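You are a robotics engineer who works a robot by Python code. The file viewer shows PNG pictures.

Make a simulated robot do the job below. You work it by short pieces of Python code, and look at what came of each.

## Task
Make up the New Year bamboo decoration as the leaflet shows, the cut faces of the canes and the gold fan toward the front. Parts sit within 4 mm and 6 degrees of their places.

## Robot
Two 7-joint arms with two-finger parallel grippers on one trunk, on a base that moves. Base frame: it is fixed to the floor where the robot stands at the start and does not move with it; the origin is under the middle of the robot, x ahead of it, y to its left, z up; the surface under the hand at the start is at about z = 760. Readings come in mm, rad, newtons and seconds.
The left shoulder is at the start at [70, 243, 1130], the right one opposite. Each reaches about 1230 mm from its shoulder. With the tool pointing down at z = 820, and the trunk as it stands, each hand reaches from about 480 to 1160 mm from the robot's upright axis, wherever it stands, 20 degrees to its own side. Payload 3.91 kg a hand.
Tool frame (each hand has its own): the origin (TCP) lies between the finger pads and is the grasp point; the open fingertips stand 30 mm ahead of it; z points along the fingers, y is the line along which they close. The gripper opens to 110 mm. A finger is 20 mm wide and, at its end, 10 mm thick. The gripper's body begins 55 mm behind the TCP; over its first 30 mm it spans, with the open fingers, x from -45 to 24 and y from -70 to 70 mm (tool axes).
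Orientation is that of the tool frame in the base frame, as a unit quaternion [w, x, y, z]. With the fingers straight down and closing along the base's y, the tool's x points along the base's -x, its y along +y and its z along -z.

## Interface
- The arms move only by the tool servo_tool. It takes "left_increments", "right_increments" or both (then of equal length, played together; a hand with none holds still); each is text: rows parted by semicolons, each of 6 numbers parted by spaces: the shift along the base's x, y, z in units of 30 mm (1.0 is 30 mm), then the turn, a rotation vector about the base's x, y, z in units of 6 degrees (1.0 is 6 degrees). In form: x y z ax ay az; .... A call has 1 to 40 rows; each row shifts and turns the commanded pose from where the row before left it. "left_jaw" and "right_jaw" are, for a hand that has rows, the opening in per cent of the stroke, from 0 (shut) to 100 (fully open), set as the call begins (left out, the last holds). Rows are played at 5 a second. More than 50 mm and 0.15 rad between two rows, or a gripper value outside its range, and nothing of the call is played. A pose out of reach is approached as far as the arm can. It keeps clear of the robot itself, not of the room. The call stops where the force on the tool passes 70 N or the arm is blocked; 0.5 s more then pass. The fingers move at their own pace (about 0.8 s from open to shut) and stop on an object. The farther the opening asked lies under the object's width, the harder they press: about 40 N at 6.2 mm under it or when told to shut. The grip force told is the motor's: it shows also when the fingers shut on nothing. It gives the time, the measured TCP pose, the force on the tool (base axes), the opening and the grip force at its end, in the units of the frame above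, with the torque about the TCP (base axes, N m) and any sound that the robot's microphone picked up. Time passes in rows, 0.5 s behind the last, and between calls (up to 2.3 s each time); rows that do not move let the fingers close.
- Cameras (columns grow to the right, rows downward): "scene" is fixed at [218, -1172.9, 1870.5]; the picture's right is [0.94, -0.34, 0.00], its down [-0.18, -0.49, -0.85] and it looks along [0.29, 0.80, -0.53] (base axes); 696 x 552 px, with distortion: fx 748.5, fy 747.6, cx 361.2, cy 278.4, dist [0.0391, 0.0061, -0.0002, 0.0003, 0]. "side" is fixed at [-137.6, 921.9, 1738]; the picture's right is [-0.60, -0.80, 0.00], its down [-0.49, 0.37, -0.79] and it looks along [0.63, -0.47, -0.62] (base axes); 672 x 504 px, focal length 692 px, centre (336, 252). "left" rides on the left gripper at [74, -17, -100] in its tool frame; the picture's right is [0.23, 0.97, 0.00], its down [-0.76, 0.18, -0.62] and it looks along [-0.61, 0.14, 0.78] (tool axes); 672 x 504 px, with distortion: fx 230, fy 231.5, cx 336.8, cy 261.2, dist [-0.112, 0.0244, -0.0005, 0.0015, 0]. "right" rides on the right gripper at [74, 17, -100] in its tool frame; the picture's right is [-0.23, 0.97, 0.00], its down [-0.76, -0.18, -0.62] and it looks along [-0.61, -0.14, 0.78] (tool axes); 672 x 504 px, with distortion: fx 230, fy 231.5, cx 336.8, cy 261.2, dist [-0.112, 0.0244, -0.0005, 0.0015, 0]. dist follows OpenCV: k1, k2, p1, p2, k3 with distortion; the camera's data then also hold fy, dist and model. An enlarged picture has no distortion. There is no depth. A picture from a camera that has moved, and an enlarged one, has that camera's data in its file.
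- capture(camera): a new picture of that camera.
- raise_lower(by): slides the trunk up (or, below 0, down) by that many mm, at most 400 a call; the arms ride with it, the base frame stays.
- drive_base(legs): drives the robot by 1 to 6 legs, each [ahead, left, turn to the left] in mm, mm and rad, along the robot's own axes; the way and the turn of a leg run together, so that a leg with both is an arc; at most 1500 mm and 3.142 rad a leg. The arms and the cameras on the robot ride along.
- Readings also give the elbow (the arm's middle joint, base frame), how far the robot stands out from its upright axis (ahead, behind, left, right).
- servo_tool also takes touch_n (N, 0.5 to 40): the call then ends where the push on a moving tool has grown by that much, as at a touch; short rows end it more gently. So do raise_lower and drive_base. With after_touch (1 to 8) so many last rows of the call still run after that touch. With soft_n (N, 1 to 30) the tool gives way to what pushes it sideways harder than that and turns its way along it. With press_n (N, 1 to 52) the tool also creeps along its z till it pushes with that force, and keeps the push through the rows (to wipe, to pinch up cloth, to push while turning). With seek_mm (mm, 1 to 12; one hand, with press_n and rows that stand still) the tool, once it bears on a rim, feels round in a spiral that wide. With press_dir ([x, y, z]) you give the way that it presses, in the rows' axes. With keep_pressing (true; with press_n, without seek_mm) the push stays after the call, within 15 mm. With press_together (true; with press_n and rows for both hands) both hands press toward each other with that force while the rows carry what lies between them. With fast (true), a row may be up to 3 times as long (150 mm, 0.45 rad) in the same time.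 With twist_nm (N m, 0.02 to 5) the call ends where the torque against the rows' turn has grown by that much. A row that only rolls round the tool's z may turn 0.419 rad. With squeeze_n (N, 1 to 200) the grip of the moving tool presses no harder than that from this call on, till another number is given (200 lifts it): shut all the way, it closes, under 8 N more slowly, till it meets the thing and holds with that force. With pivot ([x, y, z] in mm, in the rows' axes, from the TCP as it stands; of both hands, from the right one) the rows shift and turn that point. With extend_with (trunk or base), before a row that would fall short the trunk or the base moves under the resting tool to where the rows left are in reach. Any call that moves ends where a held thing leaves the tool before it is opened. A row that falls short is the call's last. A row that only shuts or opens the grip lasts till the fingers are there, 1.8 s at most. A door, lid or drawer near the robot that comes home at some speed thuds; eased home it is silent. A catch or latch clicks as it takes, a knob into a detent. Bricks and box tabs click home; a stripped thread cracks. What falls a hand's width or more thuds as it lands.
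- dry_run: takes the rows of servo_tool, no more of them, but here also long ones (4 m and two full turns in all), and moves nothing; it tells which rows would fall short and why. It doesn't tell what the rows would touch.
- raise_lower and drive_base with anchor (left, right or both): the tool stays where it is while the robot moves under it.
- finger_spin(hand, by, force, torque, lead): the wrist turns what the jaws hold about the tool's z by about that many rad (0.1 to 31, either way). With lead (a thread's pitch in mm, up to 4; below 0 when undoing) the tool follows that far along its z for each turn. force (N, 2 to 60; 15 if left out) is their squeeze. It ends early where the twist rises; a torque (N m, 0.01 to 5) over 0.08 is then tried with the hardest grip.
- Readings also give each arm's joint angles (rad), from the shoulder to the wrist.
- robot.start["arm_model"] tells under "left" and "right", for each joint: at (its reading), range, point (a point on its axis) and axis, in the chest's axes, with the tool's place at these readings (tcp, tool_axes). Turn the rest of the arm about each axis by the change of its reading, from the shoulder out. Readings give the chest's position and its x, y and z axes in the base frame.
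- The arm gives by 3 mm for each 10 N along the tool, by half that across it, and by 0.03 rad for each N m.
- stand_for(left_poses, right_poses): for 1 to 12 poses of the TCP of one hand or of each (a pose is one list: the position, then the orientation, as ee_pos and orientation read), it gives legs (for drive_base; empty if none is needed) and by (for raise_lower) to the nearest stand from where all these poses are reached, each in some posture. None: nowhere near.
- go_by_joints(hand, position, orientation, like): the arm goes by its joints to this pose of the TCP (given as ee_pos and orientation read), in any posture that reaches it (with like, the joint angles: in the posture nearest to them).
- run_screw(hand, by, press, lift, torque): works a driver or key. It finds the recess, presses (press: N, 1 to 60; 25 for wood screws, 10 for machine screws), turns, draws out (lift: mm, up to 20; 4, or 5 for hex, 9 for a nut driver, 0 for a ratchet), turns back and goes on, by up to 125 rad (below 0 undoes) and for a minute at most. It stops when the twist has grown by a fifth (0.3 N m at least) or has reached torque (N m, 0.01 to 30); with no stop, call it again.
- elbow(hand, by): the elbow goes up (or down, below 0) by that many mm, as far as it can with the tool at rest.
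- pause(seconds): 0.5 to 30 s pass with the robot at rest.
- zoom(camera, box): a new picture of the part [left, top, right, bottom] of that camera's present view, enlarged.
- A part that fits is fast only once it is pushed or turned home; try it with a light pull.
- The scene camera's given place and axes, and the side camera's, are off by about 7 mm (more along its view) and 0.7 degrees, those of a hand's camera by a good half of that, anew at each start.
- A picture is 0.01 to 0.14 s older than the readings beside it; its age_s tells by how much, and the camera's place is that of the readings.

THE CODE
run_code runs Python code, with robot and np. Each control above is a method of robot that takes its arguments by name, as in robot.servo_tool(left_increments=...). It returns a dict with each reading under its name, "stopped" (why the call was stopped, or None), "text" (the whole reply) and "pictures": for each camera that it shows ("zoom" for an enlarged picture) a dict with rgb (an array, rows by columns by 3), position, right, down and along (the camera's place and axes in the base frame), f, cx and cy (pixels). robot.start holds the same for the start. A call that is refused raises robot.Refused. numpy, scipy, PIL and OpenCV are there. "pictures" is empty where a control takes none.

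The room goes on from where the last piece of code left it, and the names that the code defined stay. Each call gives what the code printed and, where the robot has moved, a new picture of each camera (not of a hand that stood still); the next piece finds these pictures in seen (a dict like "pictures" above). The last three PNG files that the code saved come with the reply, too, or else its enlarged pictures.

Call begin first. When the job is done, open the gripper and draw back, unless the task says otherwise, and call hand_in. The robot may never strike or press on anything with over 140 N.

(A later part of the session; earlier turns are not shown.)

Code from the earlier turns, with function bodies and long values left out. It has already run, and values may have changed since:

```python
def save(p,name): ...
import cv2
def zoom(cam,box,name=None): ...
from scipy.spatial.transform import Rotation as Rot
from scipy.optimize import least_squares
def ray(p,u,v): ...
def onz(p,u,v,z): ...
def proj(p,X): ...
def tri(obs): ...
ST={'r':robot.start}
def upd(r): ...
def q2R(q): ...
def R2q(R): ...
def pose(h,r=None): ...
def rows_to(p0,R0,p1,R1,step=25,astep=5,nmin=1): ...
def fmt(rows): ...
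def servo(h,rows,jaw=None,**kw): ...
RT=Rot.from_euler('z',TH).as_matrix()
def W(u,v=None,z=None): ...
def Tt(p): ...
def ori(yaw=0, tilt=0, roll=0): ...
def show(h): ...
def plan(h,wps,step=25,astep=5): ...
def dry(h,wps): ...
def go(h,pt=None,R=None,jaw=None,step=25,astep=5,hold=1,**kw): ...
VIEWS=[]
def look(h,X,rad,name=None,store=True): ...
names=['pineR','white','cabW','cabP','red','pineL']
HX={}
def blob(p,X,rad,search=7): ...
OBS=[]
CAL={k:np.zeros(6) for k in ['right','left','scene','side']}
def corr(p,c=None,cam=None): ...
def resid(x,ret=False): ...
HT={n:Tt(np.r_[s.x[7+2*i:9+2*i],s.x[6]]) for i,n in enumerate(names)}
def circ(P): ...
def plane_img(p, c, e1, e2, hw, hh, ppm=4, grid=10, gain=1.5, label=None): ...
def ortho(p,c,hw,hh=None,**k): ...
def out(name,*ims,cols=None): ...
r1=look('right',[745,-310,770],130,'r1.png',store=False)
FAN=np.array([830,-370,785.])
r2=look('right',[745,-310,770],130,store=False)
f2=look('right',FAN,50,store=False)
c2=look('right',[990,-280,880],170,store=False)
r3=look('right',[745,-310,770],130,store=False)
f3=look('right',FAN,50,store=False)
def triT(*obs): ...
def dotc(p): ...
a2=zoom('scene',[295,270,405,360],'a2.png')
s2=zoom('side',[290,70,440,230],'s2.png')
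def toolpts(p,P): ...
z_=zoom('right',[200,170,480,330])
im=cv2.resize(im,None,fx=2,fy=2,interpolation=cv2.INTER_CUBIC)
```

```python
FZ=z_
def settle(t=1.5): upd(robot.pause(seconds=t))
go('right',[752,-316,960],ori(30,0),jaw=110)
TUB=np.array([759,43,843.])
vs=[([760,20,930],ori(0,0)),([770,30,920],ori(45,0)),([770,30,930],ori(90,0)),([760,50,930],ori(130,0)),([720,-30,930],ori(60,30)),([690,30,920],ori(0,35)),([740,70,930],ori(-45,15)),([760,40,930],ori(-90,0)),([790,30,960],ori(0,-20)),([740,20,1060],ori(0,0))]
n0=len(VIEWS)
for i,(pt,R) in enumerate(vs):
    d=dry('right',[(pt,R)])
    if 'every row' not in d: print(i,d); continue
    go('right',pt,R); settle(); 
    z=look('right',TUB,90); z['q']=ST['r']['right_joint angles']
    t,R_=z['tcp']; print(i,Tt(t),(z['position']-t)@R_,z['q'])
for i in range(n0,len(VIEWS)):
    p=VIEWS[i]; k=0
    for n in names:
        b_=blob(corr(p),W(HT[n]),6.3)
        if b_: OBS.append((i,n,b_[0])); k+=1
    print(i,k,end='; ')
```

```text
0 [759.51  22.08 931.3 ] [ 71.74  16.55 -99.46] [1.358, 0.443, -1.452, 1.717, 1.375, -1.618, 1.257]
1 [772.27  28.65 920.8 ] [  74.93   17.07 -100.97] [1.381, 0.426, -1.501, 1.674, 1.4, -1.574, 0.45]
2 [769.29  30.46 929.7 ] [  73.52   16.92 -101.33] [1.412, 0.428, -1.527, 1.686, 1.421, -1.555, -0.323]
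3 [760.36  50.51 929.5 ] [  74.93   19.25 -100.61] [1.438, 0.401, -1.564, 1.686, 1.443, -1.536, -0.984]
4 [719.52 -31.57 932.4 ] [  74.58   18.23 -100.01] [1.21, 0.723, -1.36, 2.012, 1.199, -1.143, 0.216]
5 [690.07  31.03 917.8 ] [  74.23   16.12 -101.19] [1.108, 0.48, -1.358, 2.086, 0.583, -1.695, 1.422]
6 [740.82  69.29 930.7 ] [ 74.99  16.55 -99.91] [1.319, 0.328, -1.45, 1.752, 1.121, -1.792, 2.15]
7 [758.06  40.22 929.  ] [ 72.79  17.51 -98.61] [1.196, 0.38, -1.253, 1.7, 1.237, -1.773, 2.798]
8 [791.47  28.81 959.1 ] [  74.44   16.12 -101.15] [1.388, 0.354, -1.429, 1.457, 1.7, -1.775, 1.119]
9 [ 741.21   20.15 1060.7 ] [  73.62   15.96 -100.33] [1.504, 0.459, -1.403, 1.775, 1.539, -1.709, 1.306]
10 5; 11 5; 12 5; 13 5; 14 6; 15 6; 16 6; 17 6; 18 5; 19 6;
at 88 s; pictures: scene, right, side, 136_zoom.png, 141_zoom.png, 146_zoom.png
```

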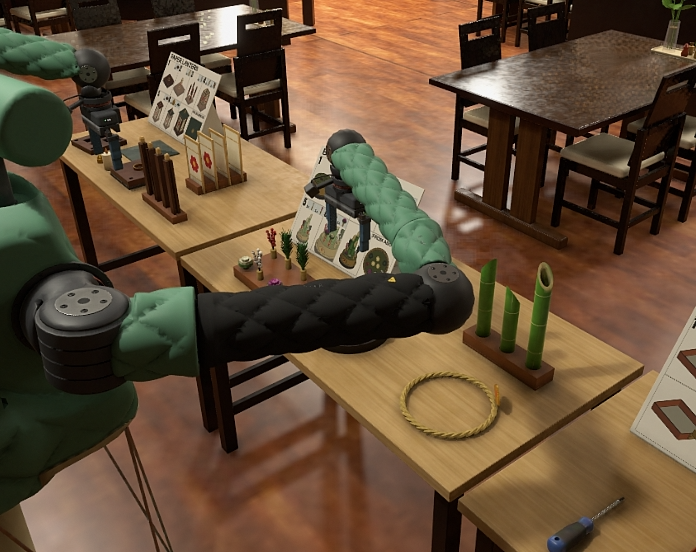

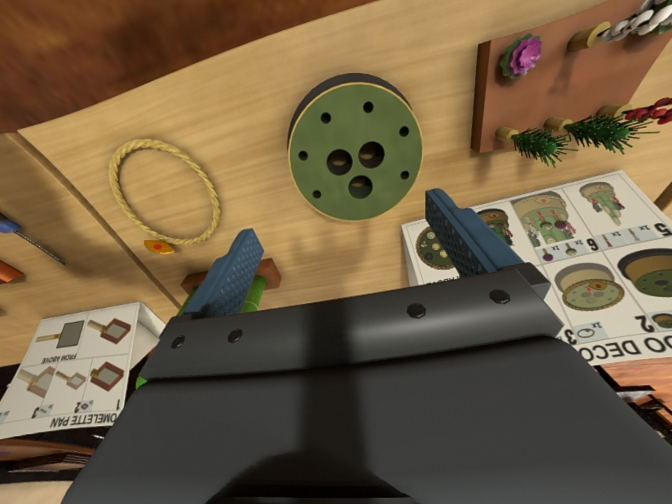

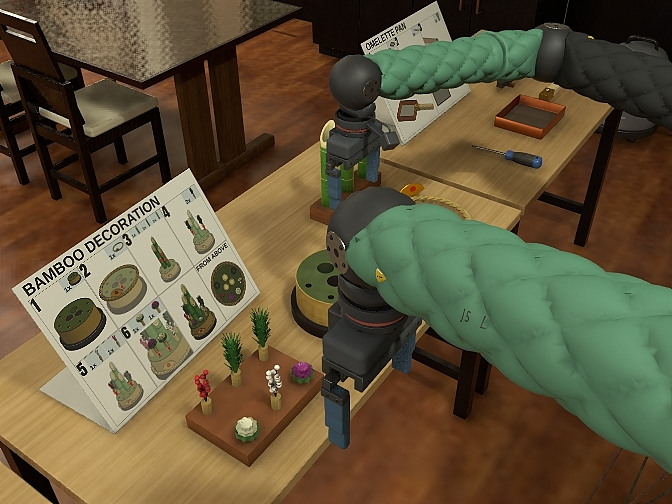

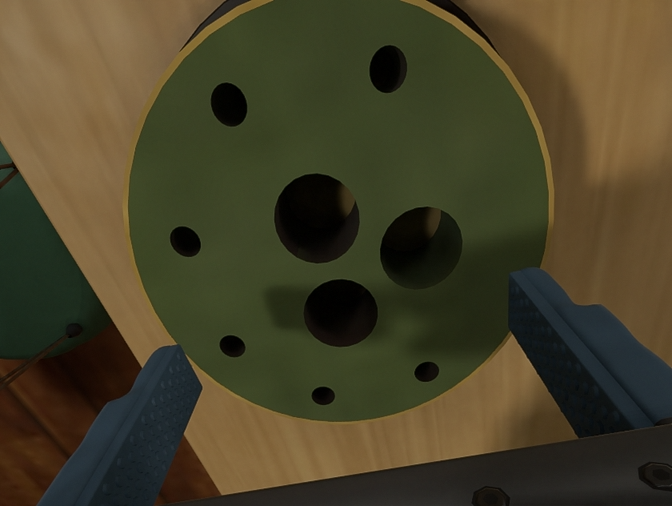

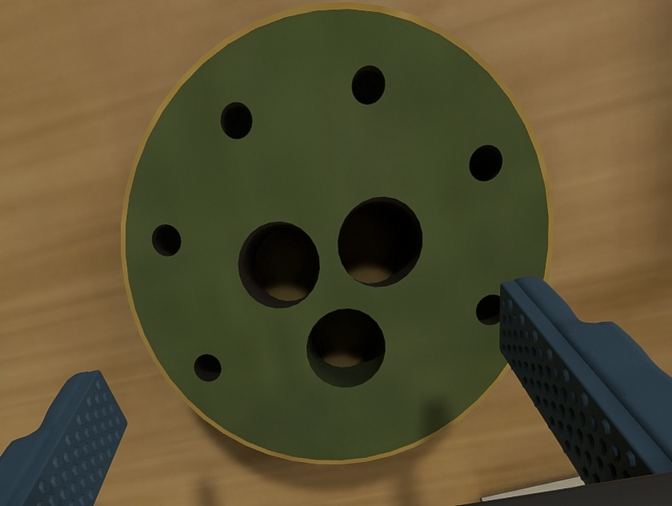

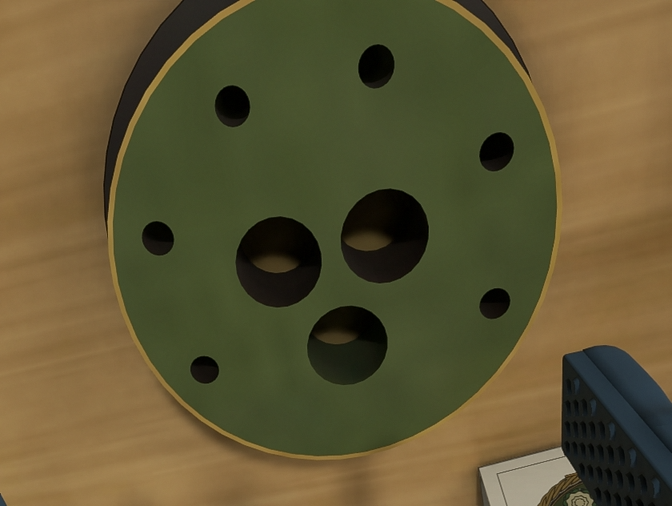

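```python
def corr(p,c=None,cam=None):
    c=CAL[cam or p['cam']] if c is None else c
    B=np.stack([p['right'],p['down'],p['along']],1).astype(float)
    U_,_,V_=np.linalg.svd(B); B=U_@V_
    B2=B@Rot.from_rotvec(np.radians(c[3:6])).as_matrix()
    q=dict(p); q['position']=np.array(p['position'])+B@c[:3]
    q['right'],q['down'],q['along']=B2.T
    if len(c)>6:
        q['f']=p['f']*(1+c[6]/100)
        if 'fy' in p: q['fy']=p['fy']*(1+c[6]/100)
    return q
def fit(idx,fs=1e-3,verbose=True):
    O=[o for o in OBS if o[0] in idx]
    def res(x,ret=False):
        c=x[:7]; z=x[7]; P={n:np.r_[x[8+2*i:10+2*i],z] for i,n in enumerate(names)}
        cv={i:corr(VIEWS[i],c) for i in idx}
        r=[]
        for i,n,uv in O:
            p=cv[i]; d=(P[n]-p['position'])@p['along']
            r.append((proj(p,P[n])[0]-uv)*d/p['f'])
        r=np.array(r)
        if ret: return r
        return np.r_[r.ravel()/0.3,c[:3]/4,c[3:6]/0.5,c[6]/fs]
    s=least_squares(res,np.r_[np.zeros(7),840,np.concatenate([HX[n][:2] for n in names])])
    r=res(s.x,True); print(s.x[:8],'rms',r.std())
    if verbose:
        for i in idx:
            rr=np.array([r[k] for k,o in enumerate(O) if o[0]==i]); print('  ',i,rr.mean(0),rr.std(0))
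    print(np.array([Tt(np.r_[s.x[8+2*i:10+2*i],s.x[7]]) for i in range(6)]).tolist().__repr__()[:0], [Tt(np.r_[s.x[8+2*i:10+2*i],s.x[7]])[:2] for i in range(6)])
    return s
sA=fit(range(10,20)); sB=fit(range(10,20),fs=2)
for p in VIEWS[10:]:
    t,R_=p['tcp']; B=np.stack([p['right'],p['down'],p['along']],1); print(np.degrees(Rot.from_matrix(R_.T@B).as_rotvec()))
```

```text
[ -0.61   1.52   0.12  -0.34   0.14  -0.37   0.   844.25] rms 0.5051297417851058
   10 [-0.44 -1.01] [0.48 0.38]
   11 [-0.11  0.38] [0.18 0.25]
   12 [0.32 0.05] [0.12 0.02]
   13 [0.06 0.23] [0.08 0.13]
   14 [-1.   -0.02] [0.21 0.11]
   15 [ 0.22 -0.35] [0.16 0.25]
   16 [0.51 0.45] [0.2 0.3]
   17 [-0.09  0.37] [0.14 0.19]
   18 [ 0.84 -0.43] [0.16 0.17]
   19 [-0.19  0.2 ] [0.1  0.08]
 [array([790.16, -21.11]), array([733.74, -24.28]), array([697.35,  15.91]), array([697.19,  68.24]), array([733.42, 108.59]), array([789.64, 105.92])]
[ -0.78   2.05  -0.58  -0.14   0.19  -0.38   0.91 844.24] rms 0.4995953466723639
   10 [-0.42 -0.99] [0.44 0.33]
   11 [-0.07  0.39] [0.22 0.29]
   12 [0.33 0.08] [0.13 0.06]
   13 [0.02 0.2 ] [0.1  0.14]
   14 [-1.    0.01] [0.25 0.11]
   15 [ 0.22 -0.37] [0.18 0.24]
   16 [0.46 0.48] [0.18 0.28]
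   17 [-0.05  0.37] [0.21 0.15]
   18 [ 0.82 -0.43] [0.14 0.16]
   19 [-0.2   0.14] [0.16 0.08]
 [array([790.14, -20.85]), array([733.93, -24.09]), array([697.6 ,  15.92]), array([697.39,  68.12]), array([733.52, 108.34]), array([789.53, 105.64])]
[-27.56 -34.45  98.71]
[-27.55 -34.6   98.58]
[-27.29 -34.45  98.78]
[-27.51 -34.61  98.85]
[-27.33 -34.5   98.78]
[-27.43 -34.43  98.79]
[-27.37 -34.74  98.7 ]
[-27.46 -34.51  98.86]
[-27.6  -34.54  98.78]
[-27.59 -34.37  98.78]
at 88 s; pictures: none, as the robot has not moved
```

```python
def fit2(idx,OBS,names,HX,sp=0.8,sr=0.1,si=0.06,fs=1e-3):
    idx=list(idx); O=[o for o in OBS if o[0] in idx]; nv=len(idx); nn=len(names)
    byv={i:[o for o in O if o[0]==i] for i in idx}
    def res(x,ret=False):
        c=x[:7]; z=x[7]; P={n:np.r_[x[8+2*i:10+2*i],z] for i,n in enumerate(names)}
        e=x[8+2*nn:].reshape(nv,6); r=[]
        for k,i in enumerate(idx):
            if not byv[i]: continue
            p=corr(VIEWS[i],c+np.r_[e[k],0]); X=np.array([P[o[1]] for o in byv[i]]); uv=np.array([o[2] for o in byv[i]])
            d=(X-p['position'])@p['along']
            r.append((proj(p,X)-uv)*d[:,None]/p['f'])
        r=np.vstack(r)
        if ret: return r,e
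        return np.r_[r.ravel()/si,c[:3]/4,c[3:6]/0.5,c[6]/fs,e[:,:3].ravel()/sp,e[:,3:].ravel()/sr]
    s=least_squares(res,np.r_[np.zeros(7),842,np.concatenate([HX[n][:2] for n in names]),np.zeros(6*nv)])
    r,e=res(s.x,True); print(s.x[:8],'rms',r.std().round(3),'e',e.std(0))
    print('  sd',np.sqrt(np.diag(np.linalg.inv(s.jac.T@s.jac)))[:10])
    Hh={n:Tt(np.r_[s.x[8+2*i:10+2*i],s.x[7]]) for i,n in enumerate(names)}
    print('  ',{n:Hh[n][:2].round(1).tolist() for n in names})
    return s.x[:7],Hh,e
cA=fit2(range(10),OBS,names,HX); cB=fit2(range(10,20),OBS,names,HX); cC=fit2(range(20),OBS,names,HX); cD=fit2(range(20),OBS,names,HX,fs=2)
print(cC[2])
```

```text
[ -0.09   1.91   1.72  -0.18   0.12  -0.06   0.   843.91] rms 0.018 e [0.57 0.53 0.46 0.04 0.05 0.06]
  sd [0.56 0.75 1.27 0.05 0.11 0.09 0.   0.96 0.46 0.48]
   {'pineR': [790.4, -20.5], 'white': [734.3, -23.4], 'cabW': [698.4, 16.7], 'cabP': [698.5, 68.8], 'red': [734.6, 108.8], 'pineL': [790.7, 105.6]}
[ -0.62   1.98   0.63  -0.16   0.04   0.    -0.   844.2 ] rms 0.014 e [0.42 0.36 0.75 0.03 0.03 0.03]
  sd [0.43 0.85 1.48 0.04 0.12 0.1  0.   0.98 0.44 0.43]
   {'pineR': [789.7, -21.1], 'white': [733.4, -23.9], 'cabW': [697.3, 16.4], 'cabP': [697.5, 68.7], 'red': [733.8, 108.8], 'pineL': [790.2, 105.6]}
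[ -0.52   1.79   1.48  -0.17   0.11  -0.05  -0.   844.09] rms 0.017 e [0.56 0.45 0.69 0.03 0.05 0.04]
  sd [0.33 0.56 0.89 0.03 0.08 0.07 0.   0.69 0.3  0.3 ]
   {'pineR': [789.9, -20.8], 'white': [733.8, -23.6], 'cabW': [697.8, 16.5], 'cabP': [698.0, 68.6], 'red': [734.1, 108.5], 'pineL': [790.2, 105.4]}
[ -0.52   1.8    1.48  -0.17   0.1   -0.05  -0.03 844.09] rms 0.017 e [0.56 0.45 0.69 0.03 0.05 0.04]
  sd [0.33 0.56 0.89 0.03 0.08 0.07 0.08 0.69 0.3  0.3 ]
   {'pineR': [789.9, -20.8], 'white': [733.8, -23.6], 'cabW': [697.8, 16.5], 'cabP': [697.9, 68.6], 'red': [734.1, 108.5], 'pineL': [790.2, 105.4]}
[[-0.02  0.38 -0.06 -0.02 -0.   -0.03]
 [ 0.84  0.46  0.46 -0.04  0.07 -0.05]
 [ 0.17 -0.91  0.06  0.02 -0.03  0.03]
 [-0.68  0.48 -1.06 -0.07  0.03  0.05]
 [ 0.68 -0.27 -0.05  0.05  0.01 -0.1 ]
 [ 0.36  0.63 -0.42 -0.03  0.14 -0.09]
 [ 1.16 -0.   -0.94  0.01 -0.01  0.04]
 [ 0.17  0.55 -0.19  0.01 -0.06  0.05]
 [-0.35  0.13  0.92 -0.04  0.04 -0.01]
 [-0.47 -0.94 -0.16  0.05 -0.01  0.02]
 [-0.5  -0.15 -1.57  0.02 -0.01 -0.02]
 [-0.26 -0.05  0.91 -0.01 -0.04  0.05]
 [-0.18 -0.08 -0.   -0.05  0.02 -0.02]
 [-0.43  0.12  0.18  0.02 -0.04 -0.03]
 [-1.32 -0.02  0.03 -0.02 -0.03  0.02]
 [ 0.19 -0.49  0.38  0.03 -0.02  0.03]
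 [ 0.27  0.33  0.77  0.04  0.04 -0.  ]
 [ 0.02  0.41 -0.83  0.01 -0.04  0.02]
 [ 0.57 -0.6   1.11  0.03  0.02  0.03]
 [-0.21  0.11  0.52 -0.02 -0.07  0.01]]
at 88 s; pictures: none, as the robot has not moved
```

```python
CAL['right']=cC[0][:6].copy(); HT=cC[1]
def camintool(views):
    ps=[];Rs=[]
    for p in views:
        t,R_=p['tcp']; B=np.stack([p['right'],p['down'],p['along']],1)
        ps.append((p['position']-t)@R_); Rs.append(R_.T@B)
    return np.mean(ps,0),Rot.from_matrix(Rs).mean().as_matrix()
CIT={'right':camintool(VIEWS)}
print(CIT)
def intool(p):
    # the picture with the camera's place in the tool frame (noise-free)
    t,B=CIT[p['cam']]; q=dict(p); q['position']=t; q['right'],q['down'],q['along']=B.T
    return corr(q)
pt_=intool(FZ)
for uv,y in (((268,409),-55),((324,517),-55),((1069,237),55),((1067,368),55)):
    X=onz(pt_,(uv[0]+.5)/2-.5,(uv[1]+.5)/2-.5,30); print(X)
print('dot',triT((r1,270.5,444),(f2,980-672,307),(f3,970-672,751-506)))
print('cornerR',triT((r1,226,423),(f2,842-672,301),(f3,906-672,611-506)))
print('cornerL',triT((r1,315,461),(f2,1116-672,283),(f3,1029-672,858-506)))
print('seam',triT((r1,470,359),(r2,504,220),(r3,345,903-506)))
VC={i:corr(VIEWS[i],np.r_[cC[0][:6]+cC[2][i]]) for i in range(20)}
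for n,X in (('tall',[795.6,42.3,844.1]),('left',[755.6,64.6,844.1]),('right',[754.9,21.4,844.1])):
    L=[]
    for i in range(20):
        b_=blob(VC[i],W(X),17.4,search=3)
        if b_ and b_[2]<0.15: L.append(np.r_[Tt(onz(VC[i],*b_[0],844.1)),b_[1]])
    print(n,len(L),np.mean(L,0) if L else None,np.std(L,0) if L else None)
out('o.png',ortho(VC[10],[760,42.5,844.1],100,ppm=5))
r4=look('right',[745,-310,770],130,store=False)
out('o2.png',ortho(corr(r1),[750,-317,767],130,ppm=3),ortho(corr(r3),[750,-317,767],130,ppm=3))
```

```text
{'right': (array([  73.84,   16.85, -100.3 ]), array([[-0.23, -0.76, -0.61],
       [ 0.97, -0.18, -0.14],
       [-0.  , -0.62,  0.78]]))}
[  9.7  -55.87  30.  ]
[ -9.99 -56.15  30.  ]
[ 9.76 55.86 30.  ]
[-9.54 55.87 30.  ]
dot (array([ 829.3 , -379.91,  798.35]), array([0.6, 1. , 0.4]))
cornerR (array([ 810.08, -404.88,  792.82]), array([0.7, 0.9, 0.8]))
cornerL (array([ 849.56, -355.6 ,  793.69]), array([1. , 0.7, 1.2]))
seam (array([ 809.2 , -243.31,  778.86]), array([0.9, 1.1, 1.7]))
tall 12 [793.97  42.33 844.1   17.22] [0.04 0.04 0.   0.07]
left 11 [754.01  63.91 844.1   17.27] [0.06 0.02 0.   0.06]
right 17 [753.91  20.84 844.1   17.3 ] [0.05 0.03 0.   0.06]
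at 88 s; pictures: o.png, o2.png
```

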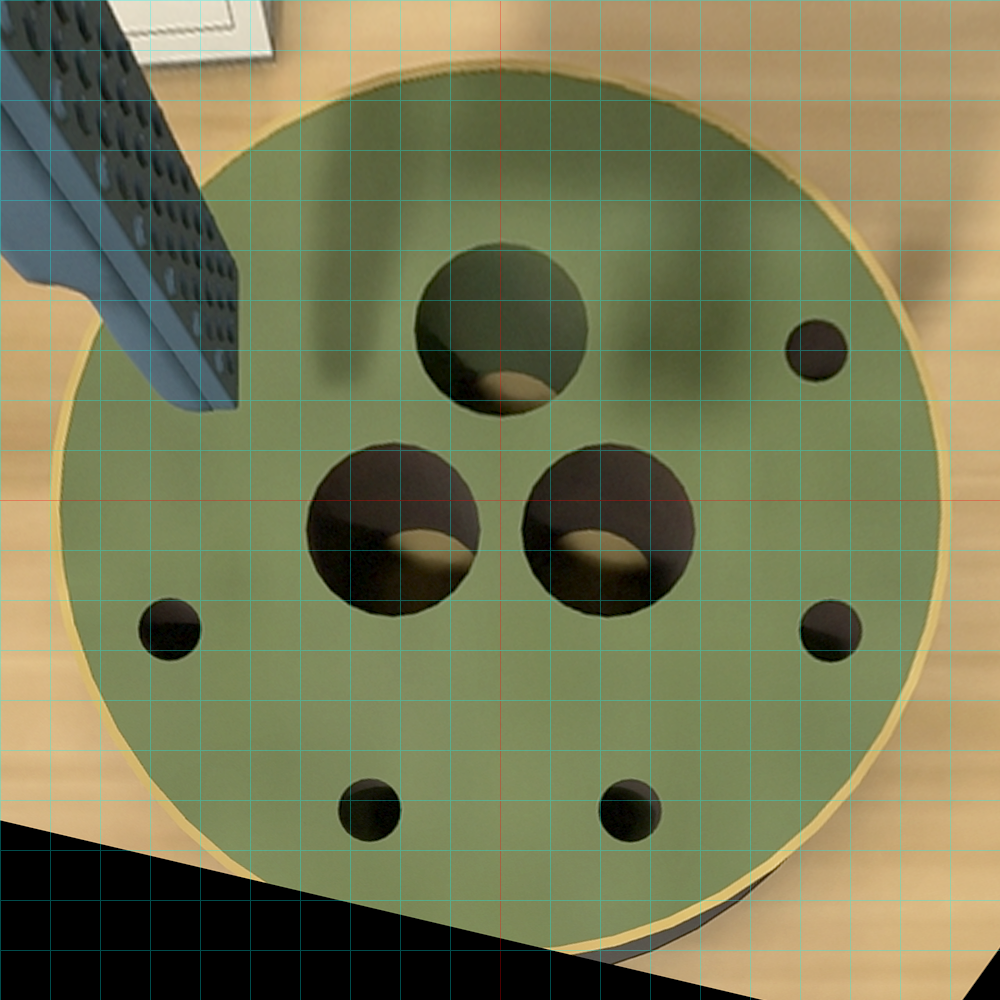

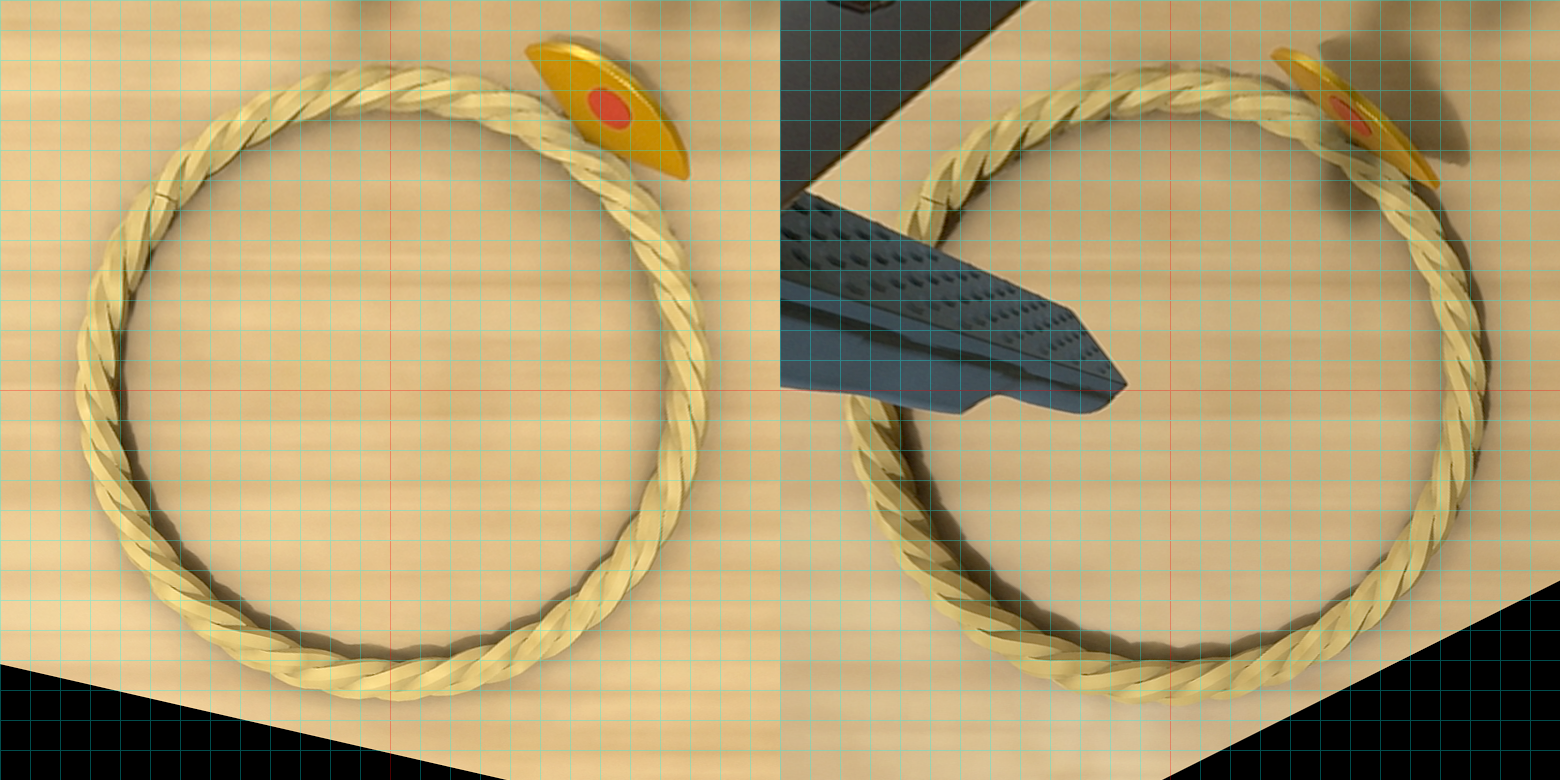

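```python
TC=np.array([758.0,42.4,844.1])
HT.update(tall=np.array([794,42.35,844.1]),left=np.array([754,63.9,844.1]),right=np.array([753.9,20.85,844.1]))
def circle3(c,r,n=120,a0=0,a1=360):
    a=np.radians(np.linspace(a0,a1,n)); return np.array(c)+np.c_[r*np.cos(a),r*np.sin(a),0*a]
def overlay(p,curves,k=2,gain=1.6):
    im=np.clip(255*(p['rgb']/255.)**0.7*gain/1.2,0,255).astype(np.uint8); im=cv2.resize(im,None,fx=k,fy=k,interpolation=cv2.INTER_CUBIC)
    cols=[(255,0,0),(0,255,255),(255,0,255),(0,255,0),(255,255,255),(0,0,255)]
    for i,P in enumerate(curves):
        for u,v in proj(p,np.atleast_2d(P)@RT.T):
            if abs(u)<5000 and abs(v)<5000: cv2.circle(im,(int((u+.5)*k),int((v+.5)*k)),1,cols[i%6],-1)
    return im
# scene camera: rotation only from holes first
for n,uv in dict(pineL=(313,96),red=(199,139),cabP=(184,213),cabW=(261,271),white=(396,284),pineR=(503,230)).items():
    print(n,proj(a2,W(HT[n]))[0]-uv)
p=VC[6]
out('o.png',overlay(p,[circle3(TC,90),circle3(TC-[0,0,60],90),circle3(TC-[0,0,60],102),circle3(TC-[0,0,84],102)]))
p=VC[14]
out('o2.png',overlay(p,[circle3(TC,90),circle3(TC-[0,0,60],90),circle3(TC-[0,0,60],102),circle3(TC-[0,0,84],102)]))
```

```text
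pineL [-7.22 36.03]
red [-7.35 35.25]
cabP [-7.81 34.9 ]
cabW [-8.16 35.82]
white [-8.19 36.79]
pineR [-7.89 37.59]
at 88 s; pictures: o.png, o2.png
```

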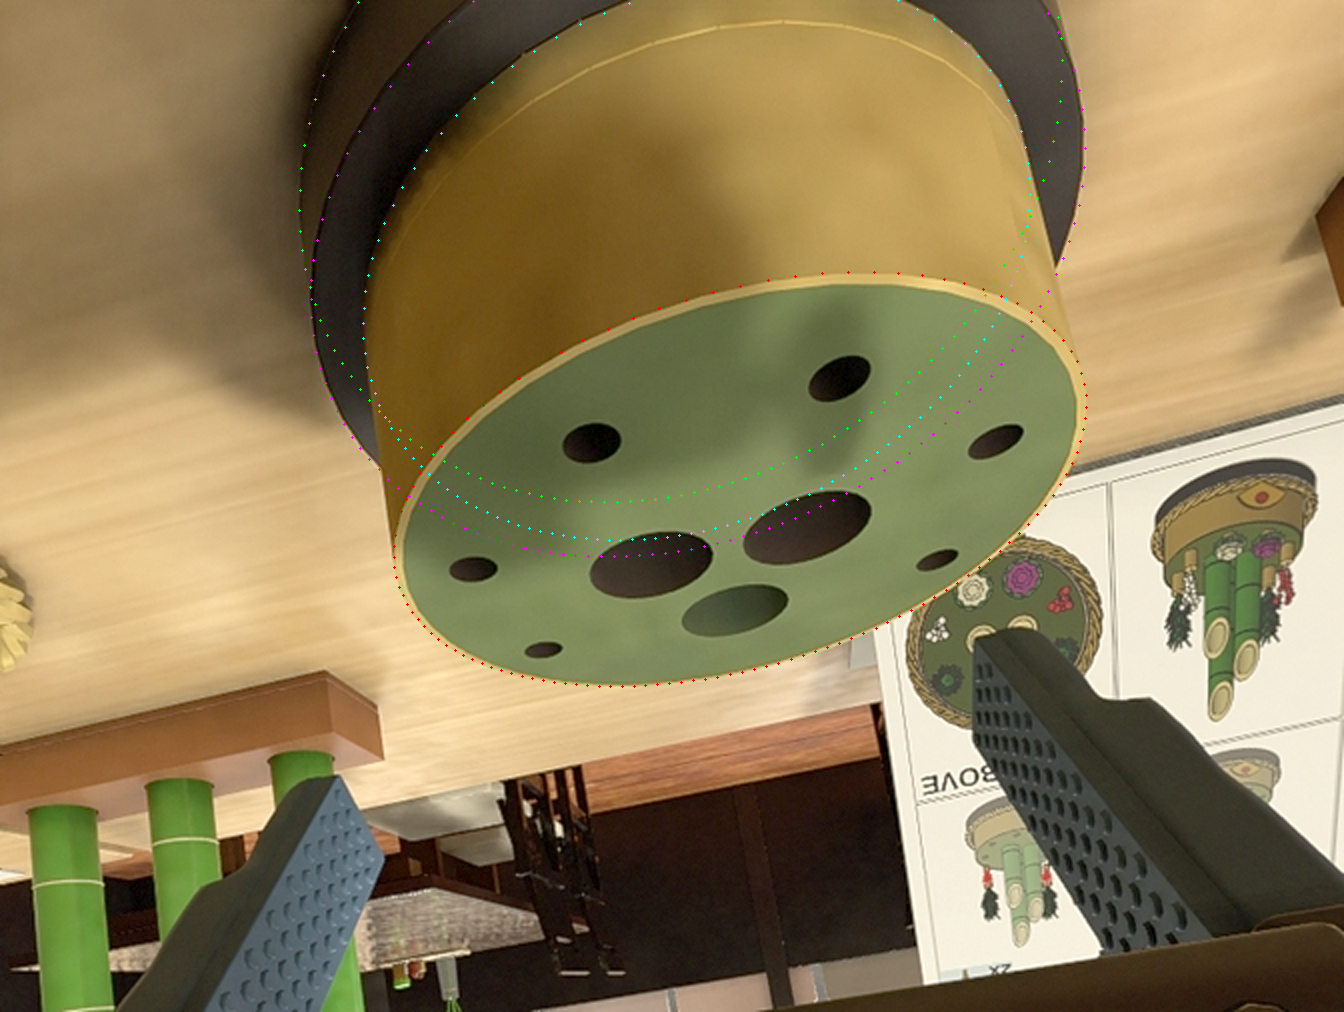

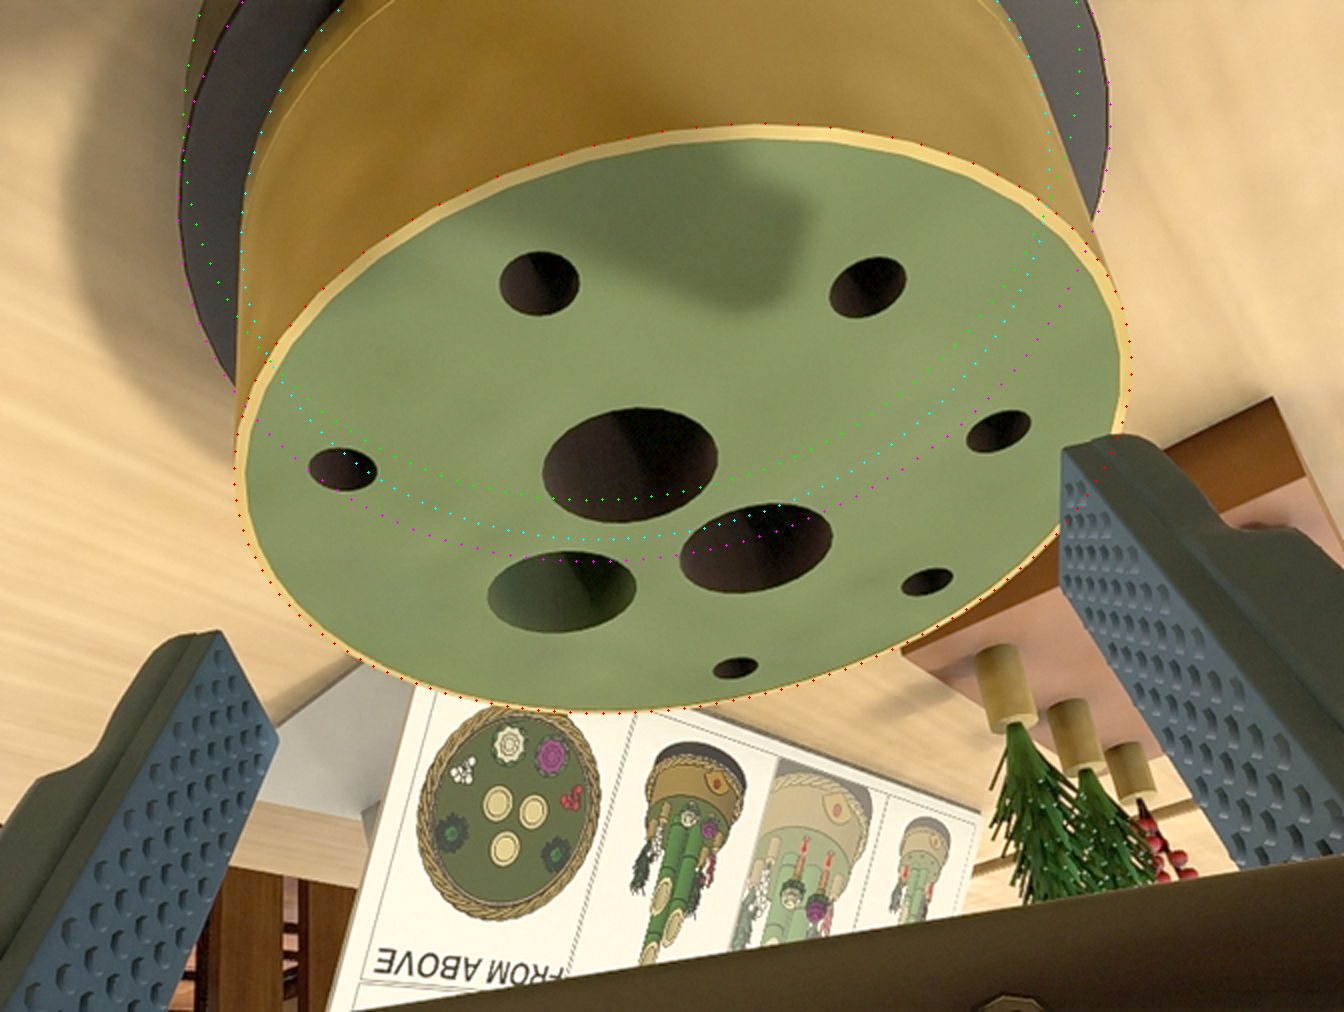

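```python
tg=np.array([849.56-810.08,-355.6+404.88,0]); tg/=np.linalg.norm(tg); print(np.degrees(np.arctan2(tg[1],tg[0])))
FC=np.array([829.8,-380.2,790])
out('o.png',plane_img(corr(f2),FC,-tg,[0,0,1],50,35,ppm=7),plane_img(corr(r1),FC,-tg,[0,0,1],50,35,ppm=7))
pt_=intool(FZ)
# finger profile on its camera-side face (x=+10), tool frame
q=dict(pt_); 
for k in ('position','right','down','along'): q[k]=RT@q[k]
out('o2.png',plane_img(q,[10,55,0],[0,1,0],[0,0,-1],25,40,ppm=10,grid=5),plane_img(q,[10,-55,0],[0,1,0],[0,0,-1],25,40,ppm=10,grid=5))
```

```text
51.30051323458469
at 88 s; pictures: o.png, o2.png
```

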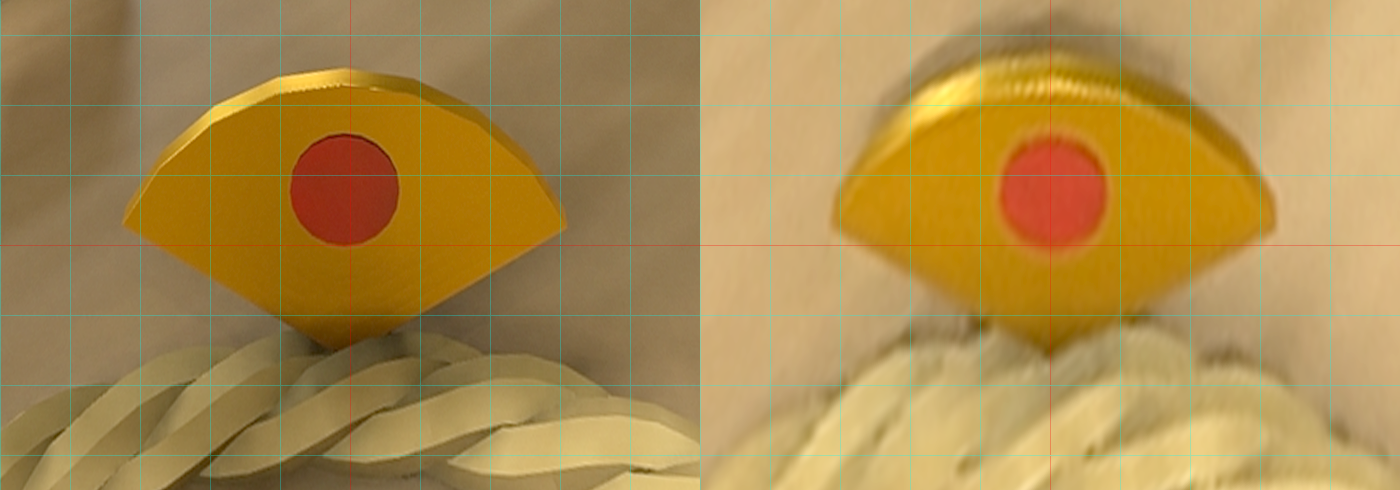

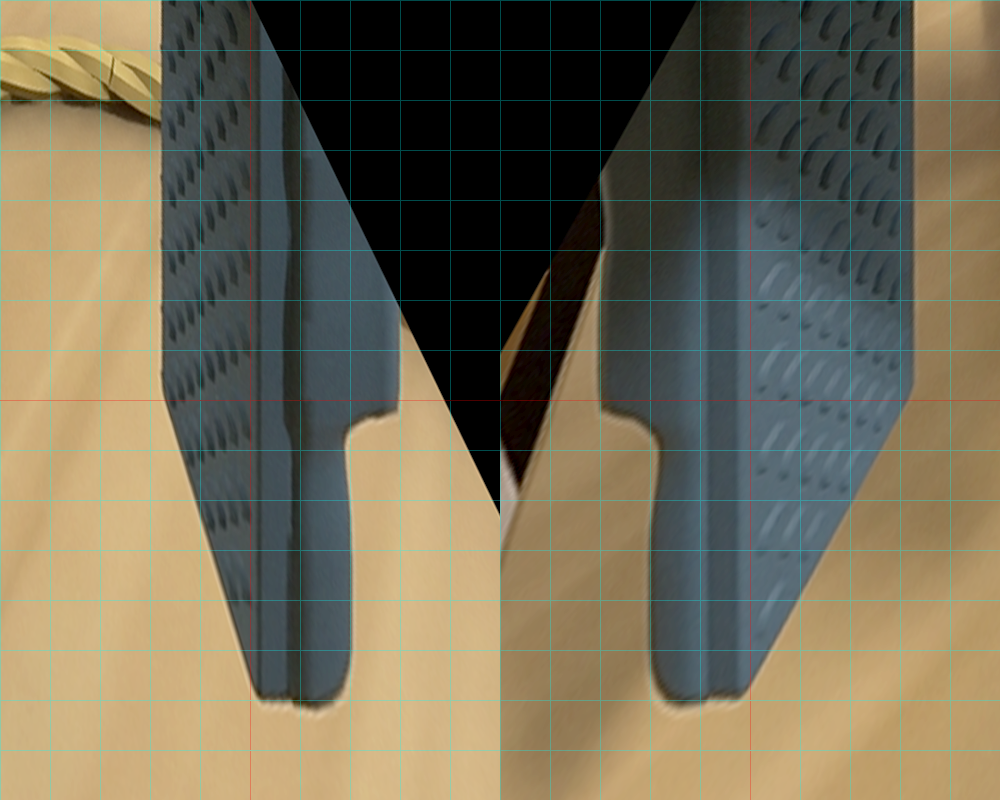

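```python
EST={}
def est(h):
    if h not in EST:
        p,R=pose(h); EST[h]=[p,R,1]
    return EST[h][0].copy(),EST[h][1].copy()
def fuse(h,cap=4):
    pm,Rm=pose(h); p,R,n=EST[h]
    dr=Rot.from_matrix(Rm@R.T).as_rotvec()
    if np.linalg.norm(pm-p)>6 or np.linalg.norm(dr)>0.03:
        print('  (estimate reset, off by',Tt(pm-p),np.degrees(dr),')'); EST[h]=[pm,Rm,1]; return
    g=1/(n+1); EST[h]=[p+g*(pm-p),Rot.from_rotvec(g*dr).as_matrix()@R,min(n+1,cap)]
def servo(h,rows,jaw=None,**kw):
    p,R=est(h); rows=np.array(rows,float)
    k={h+'_increments':fmt(rows)}
    if jaw is not None: k[h+'_jaw']=float(np.clip(jaw/110*100,0,100))
    r=upd(robot.servo_tool(**k,**kw))
    if r.get('stopped') or any(x in kw for x in('press_n','soft_n','pivot')):
        pm,Rm=pose(h); d=rows[:,:3].sum(0)
        if np.abs(rows[:,3:]).sum()==0 and np.linalg.norm(d)>0 and not any(x in kw for x in('press_n','soft_n','pivot')):
            d/=np.linalg.norm(d); EST[h][0]=p+d*((pm-p)@d); EST[h][2]=2
        else: EST[h]=[pm,Rm,1]
        return r
    for row in rows:
        p=p+row[:3]*30; R=Rot.from_rotvec(np.radians(row[3:]*6)).as_matrix()@R
    EST[h][0]=p; EST[h][1]=R; fuse(h); return r
def plan(h,wps,step=25,astep=5):
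    p,R=est(h); rows=[]
    for pt,Rw in wps:
        pw=W(pt) if pt is not None else p
        Rw=R if Rw is None else Rw
        rows+=rows_to(p,R,pw,Rw,step,astep); p,R=pw,Rw
    return rows
def here(h): return Tt(est(h)[0])
def rel(h,d,**k): return go(h,here(h)+np.array(d,float),**k)
def grip(h,w,n=3,**k): return servo(h,[np.zeros(6)]*n,jaw=w,**k)
GP=np.array([831,-381.1,824.5])
print(dry('right',[([800,-300,1060],ori(30)),(GP+[0,0,120],ori(51.3)),(GP,None),(GP+[0,0,100],None),([700,-300,930],ori(0)),([655,-100,930],ori(-90)),([655,42,930],ori(-90)),([655,42,848],None)]))
go('right',[780,-300,1060],ori(30),jaw=30); go('right',GP+[0,0,120],ori(51.3)); go('right',GP+[0,0,35]); settle(1); show('right')
g1=look('right',FC+[0,0,20],50,store=False)
out('o.png',overlay(corr(g1),[FC+np.outer(np.linspace(-31.5,31.5,30),tg)+[0,0,3]]))
```

```text
every row is in reach
right T-pos [ 829.8  -379.98  859.3 ] z [0.001, -0.002, -1.0] y [-0.784, 0.621, -0.002] F [0.38 0.19 0.  ] Tq [-0.02  0.03  0.02] w 30.2 gf 0.0 
   q [1.288, 0.923, -1.461, 1.587, 1.395, -1.454, -0.241] elbowT [ 407.12 -651.7  1118.4 ] t 96.1
at 96 s; pictures: scene, right, side, o.png
```

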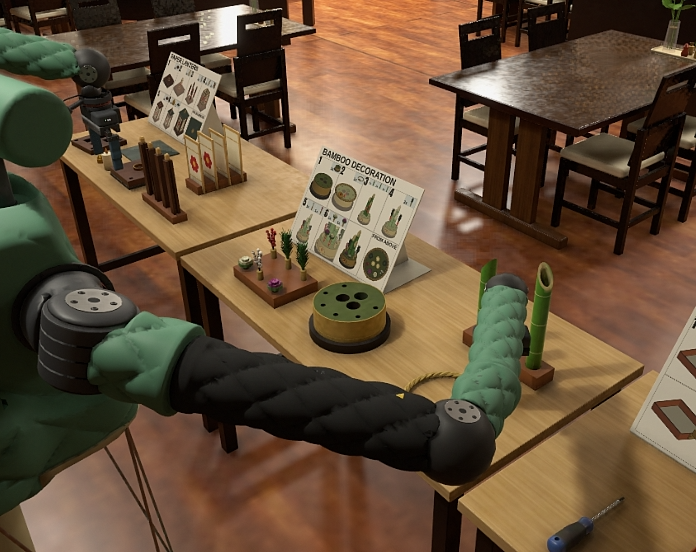

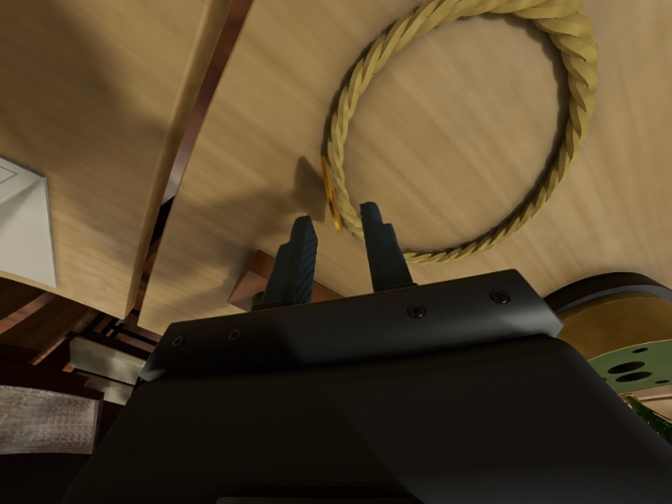

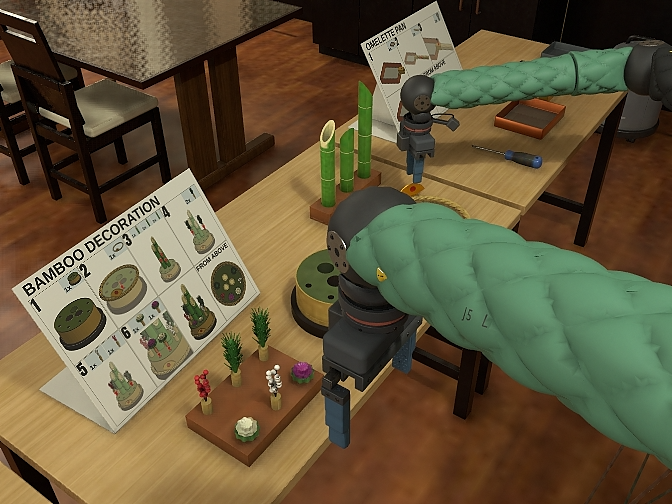

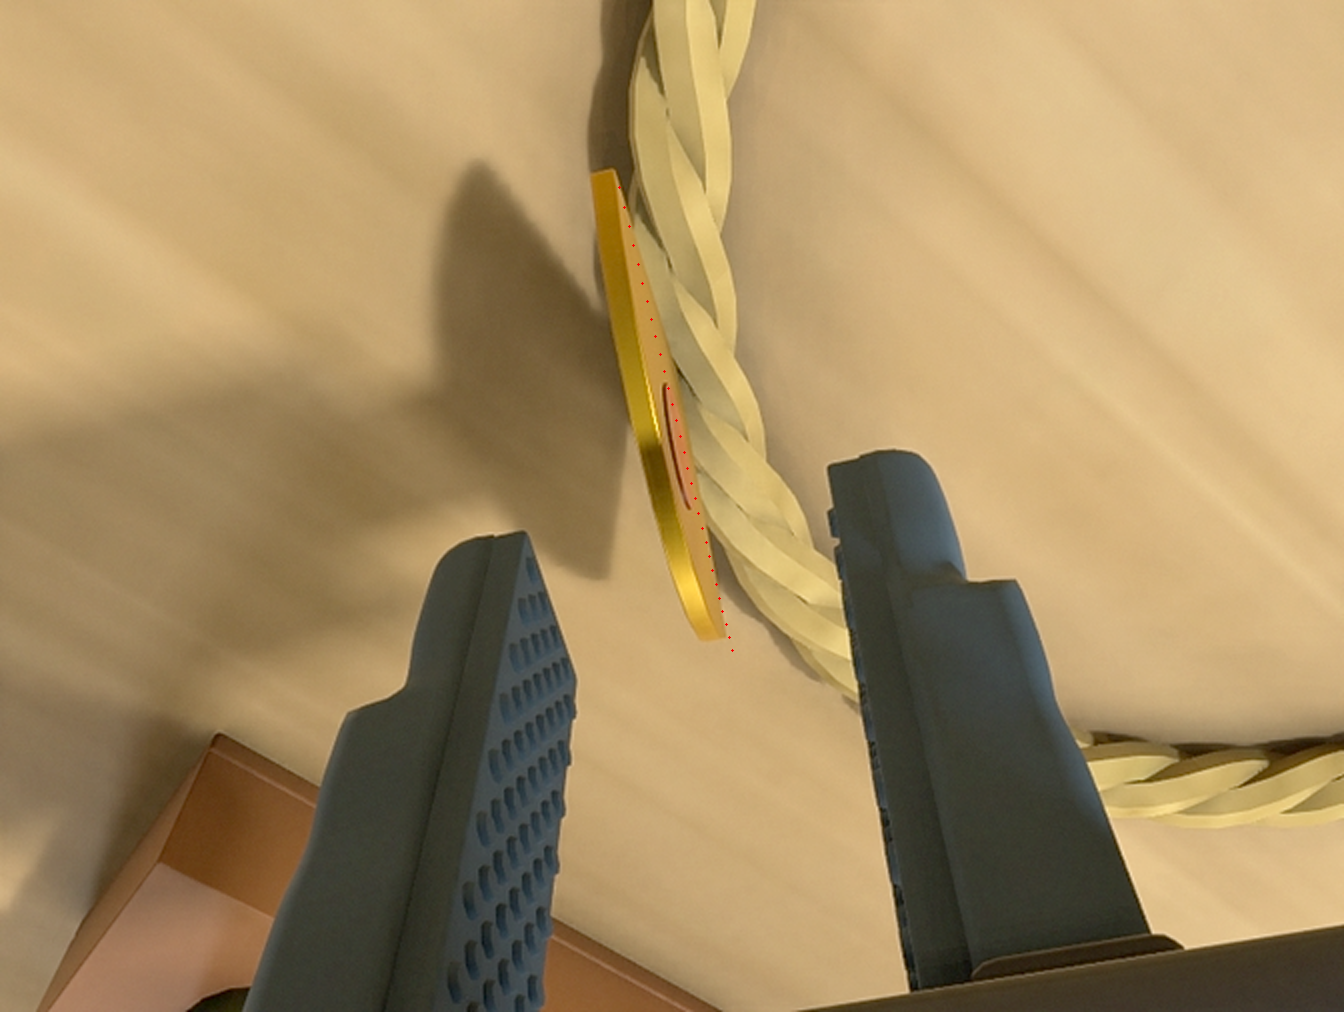

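```python
go('right',GP,step=8,jaw=14); settle(0.5); show('right')
g2=look('right',FC+[0,0,15],45,store=False)
grip('right',0,n=5); show('right')
g3=look('right',FC+[0,0,15],45,store=False)
rel('right',[0,0,40],step=6); settle(1); show('right')
g4=look('right',FC+[0,0,55],45,store=False)
sr=look('side',[750,-317,810],130,store=False)
out('o.png',g2['rgb'],g3['rgb'],g4['rgb'],sr['rgb'],cols=2)
```

```text
right T-pos [ 831.81 -381.58  824.  ] z [0.001, -0.002, -1.0] y [-0.784, 0.621, -0.002] F [ 0.06 -0.13 -0.2 ] Tq [-0.   -0.01  0.02] w 14.5 gf 0.1 
   q [1.25, 0.909, -1.466, 1.557, 1.372, -1.415, -0.253] elbowT [ 411.02 -652.97 1102.7 ] t 98.0
right T-pos [ 832.   -381.64  823.7 ] z [0.001, 0.002, -1.0] y [-0.784, 0.621, 0.0] F [-0.12 -1.33 -0.4 ] Tq [ 0.04 -0.06  0.  ] w 1.7 gf 40.0 
   q [1.248, 0.911, -1.464, 1.557, 1.374, -1.412, -0.255] elbowT [ 410.21 -649.34 1097.7 ] t 99.3
right T-pos [ 830.57 -380.86  862.2 ] z [0.0, 0.0, -1.0] y [-0.785, 0.62, 0.0] F [ 0.32 -0.31 -0.6 ] Tq [ 0.   -0.06 -0.01] w 1.7 gf 39.8 
   q [1.285, 0.923, -1.452, 1.581, 1.395, -1.457, -0.246] elbowT [ 410.09 -654.87 1117.7 ] t 102.2
at 102 s; pictures: scene, right, side, o.png
```

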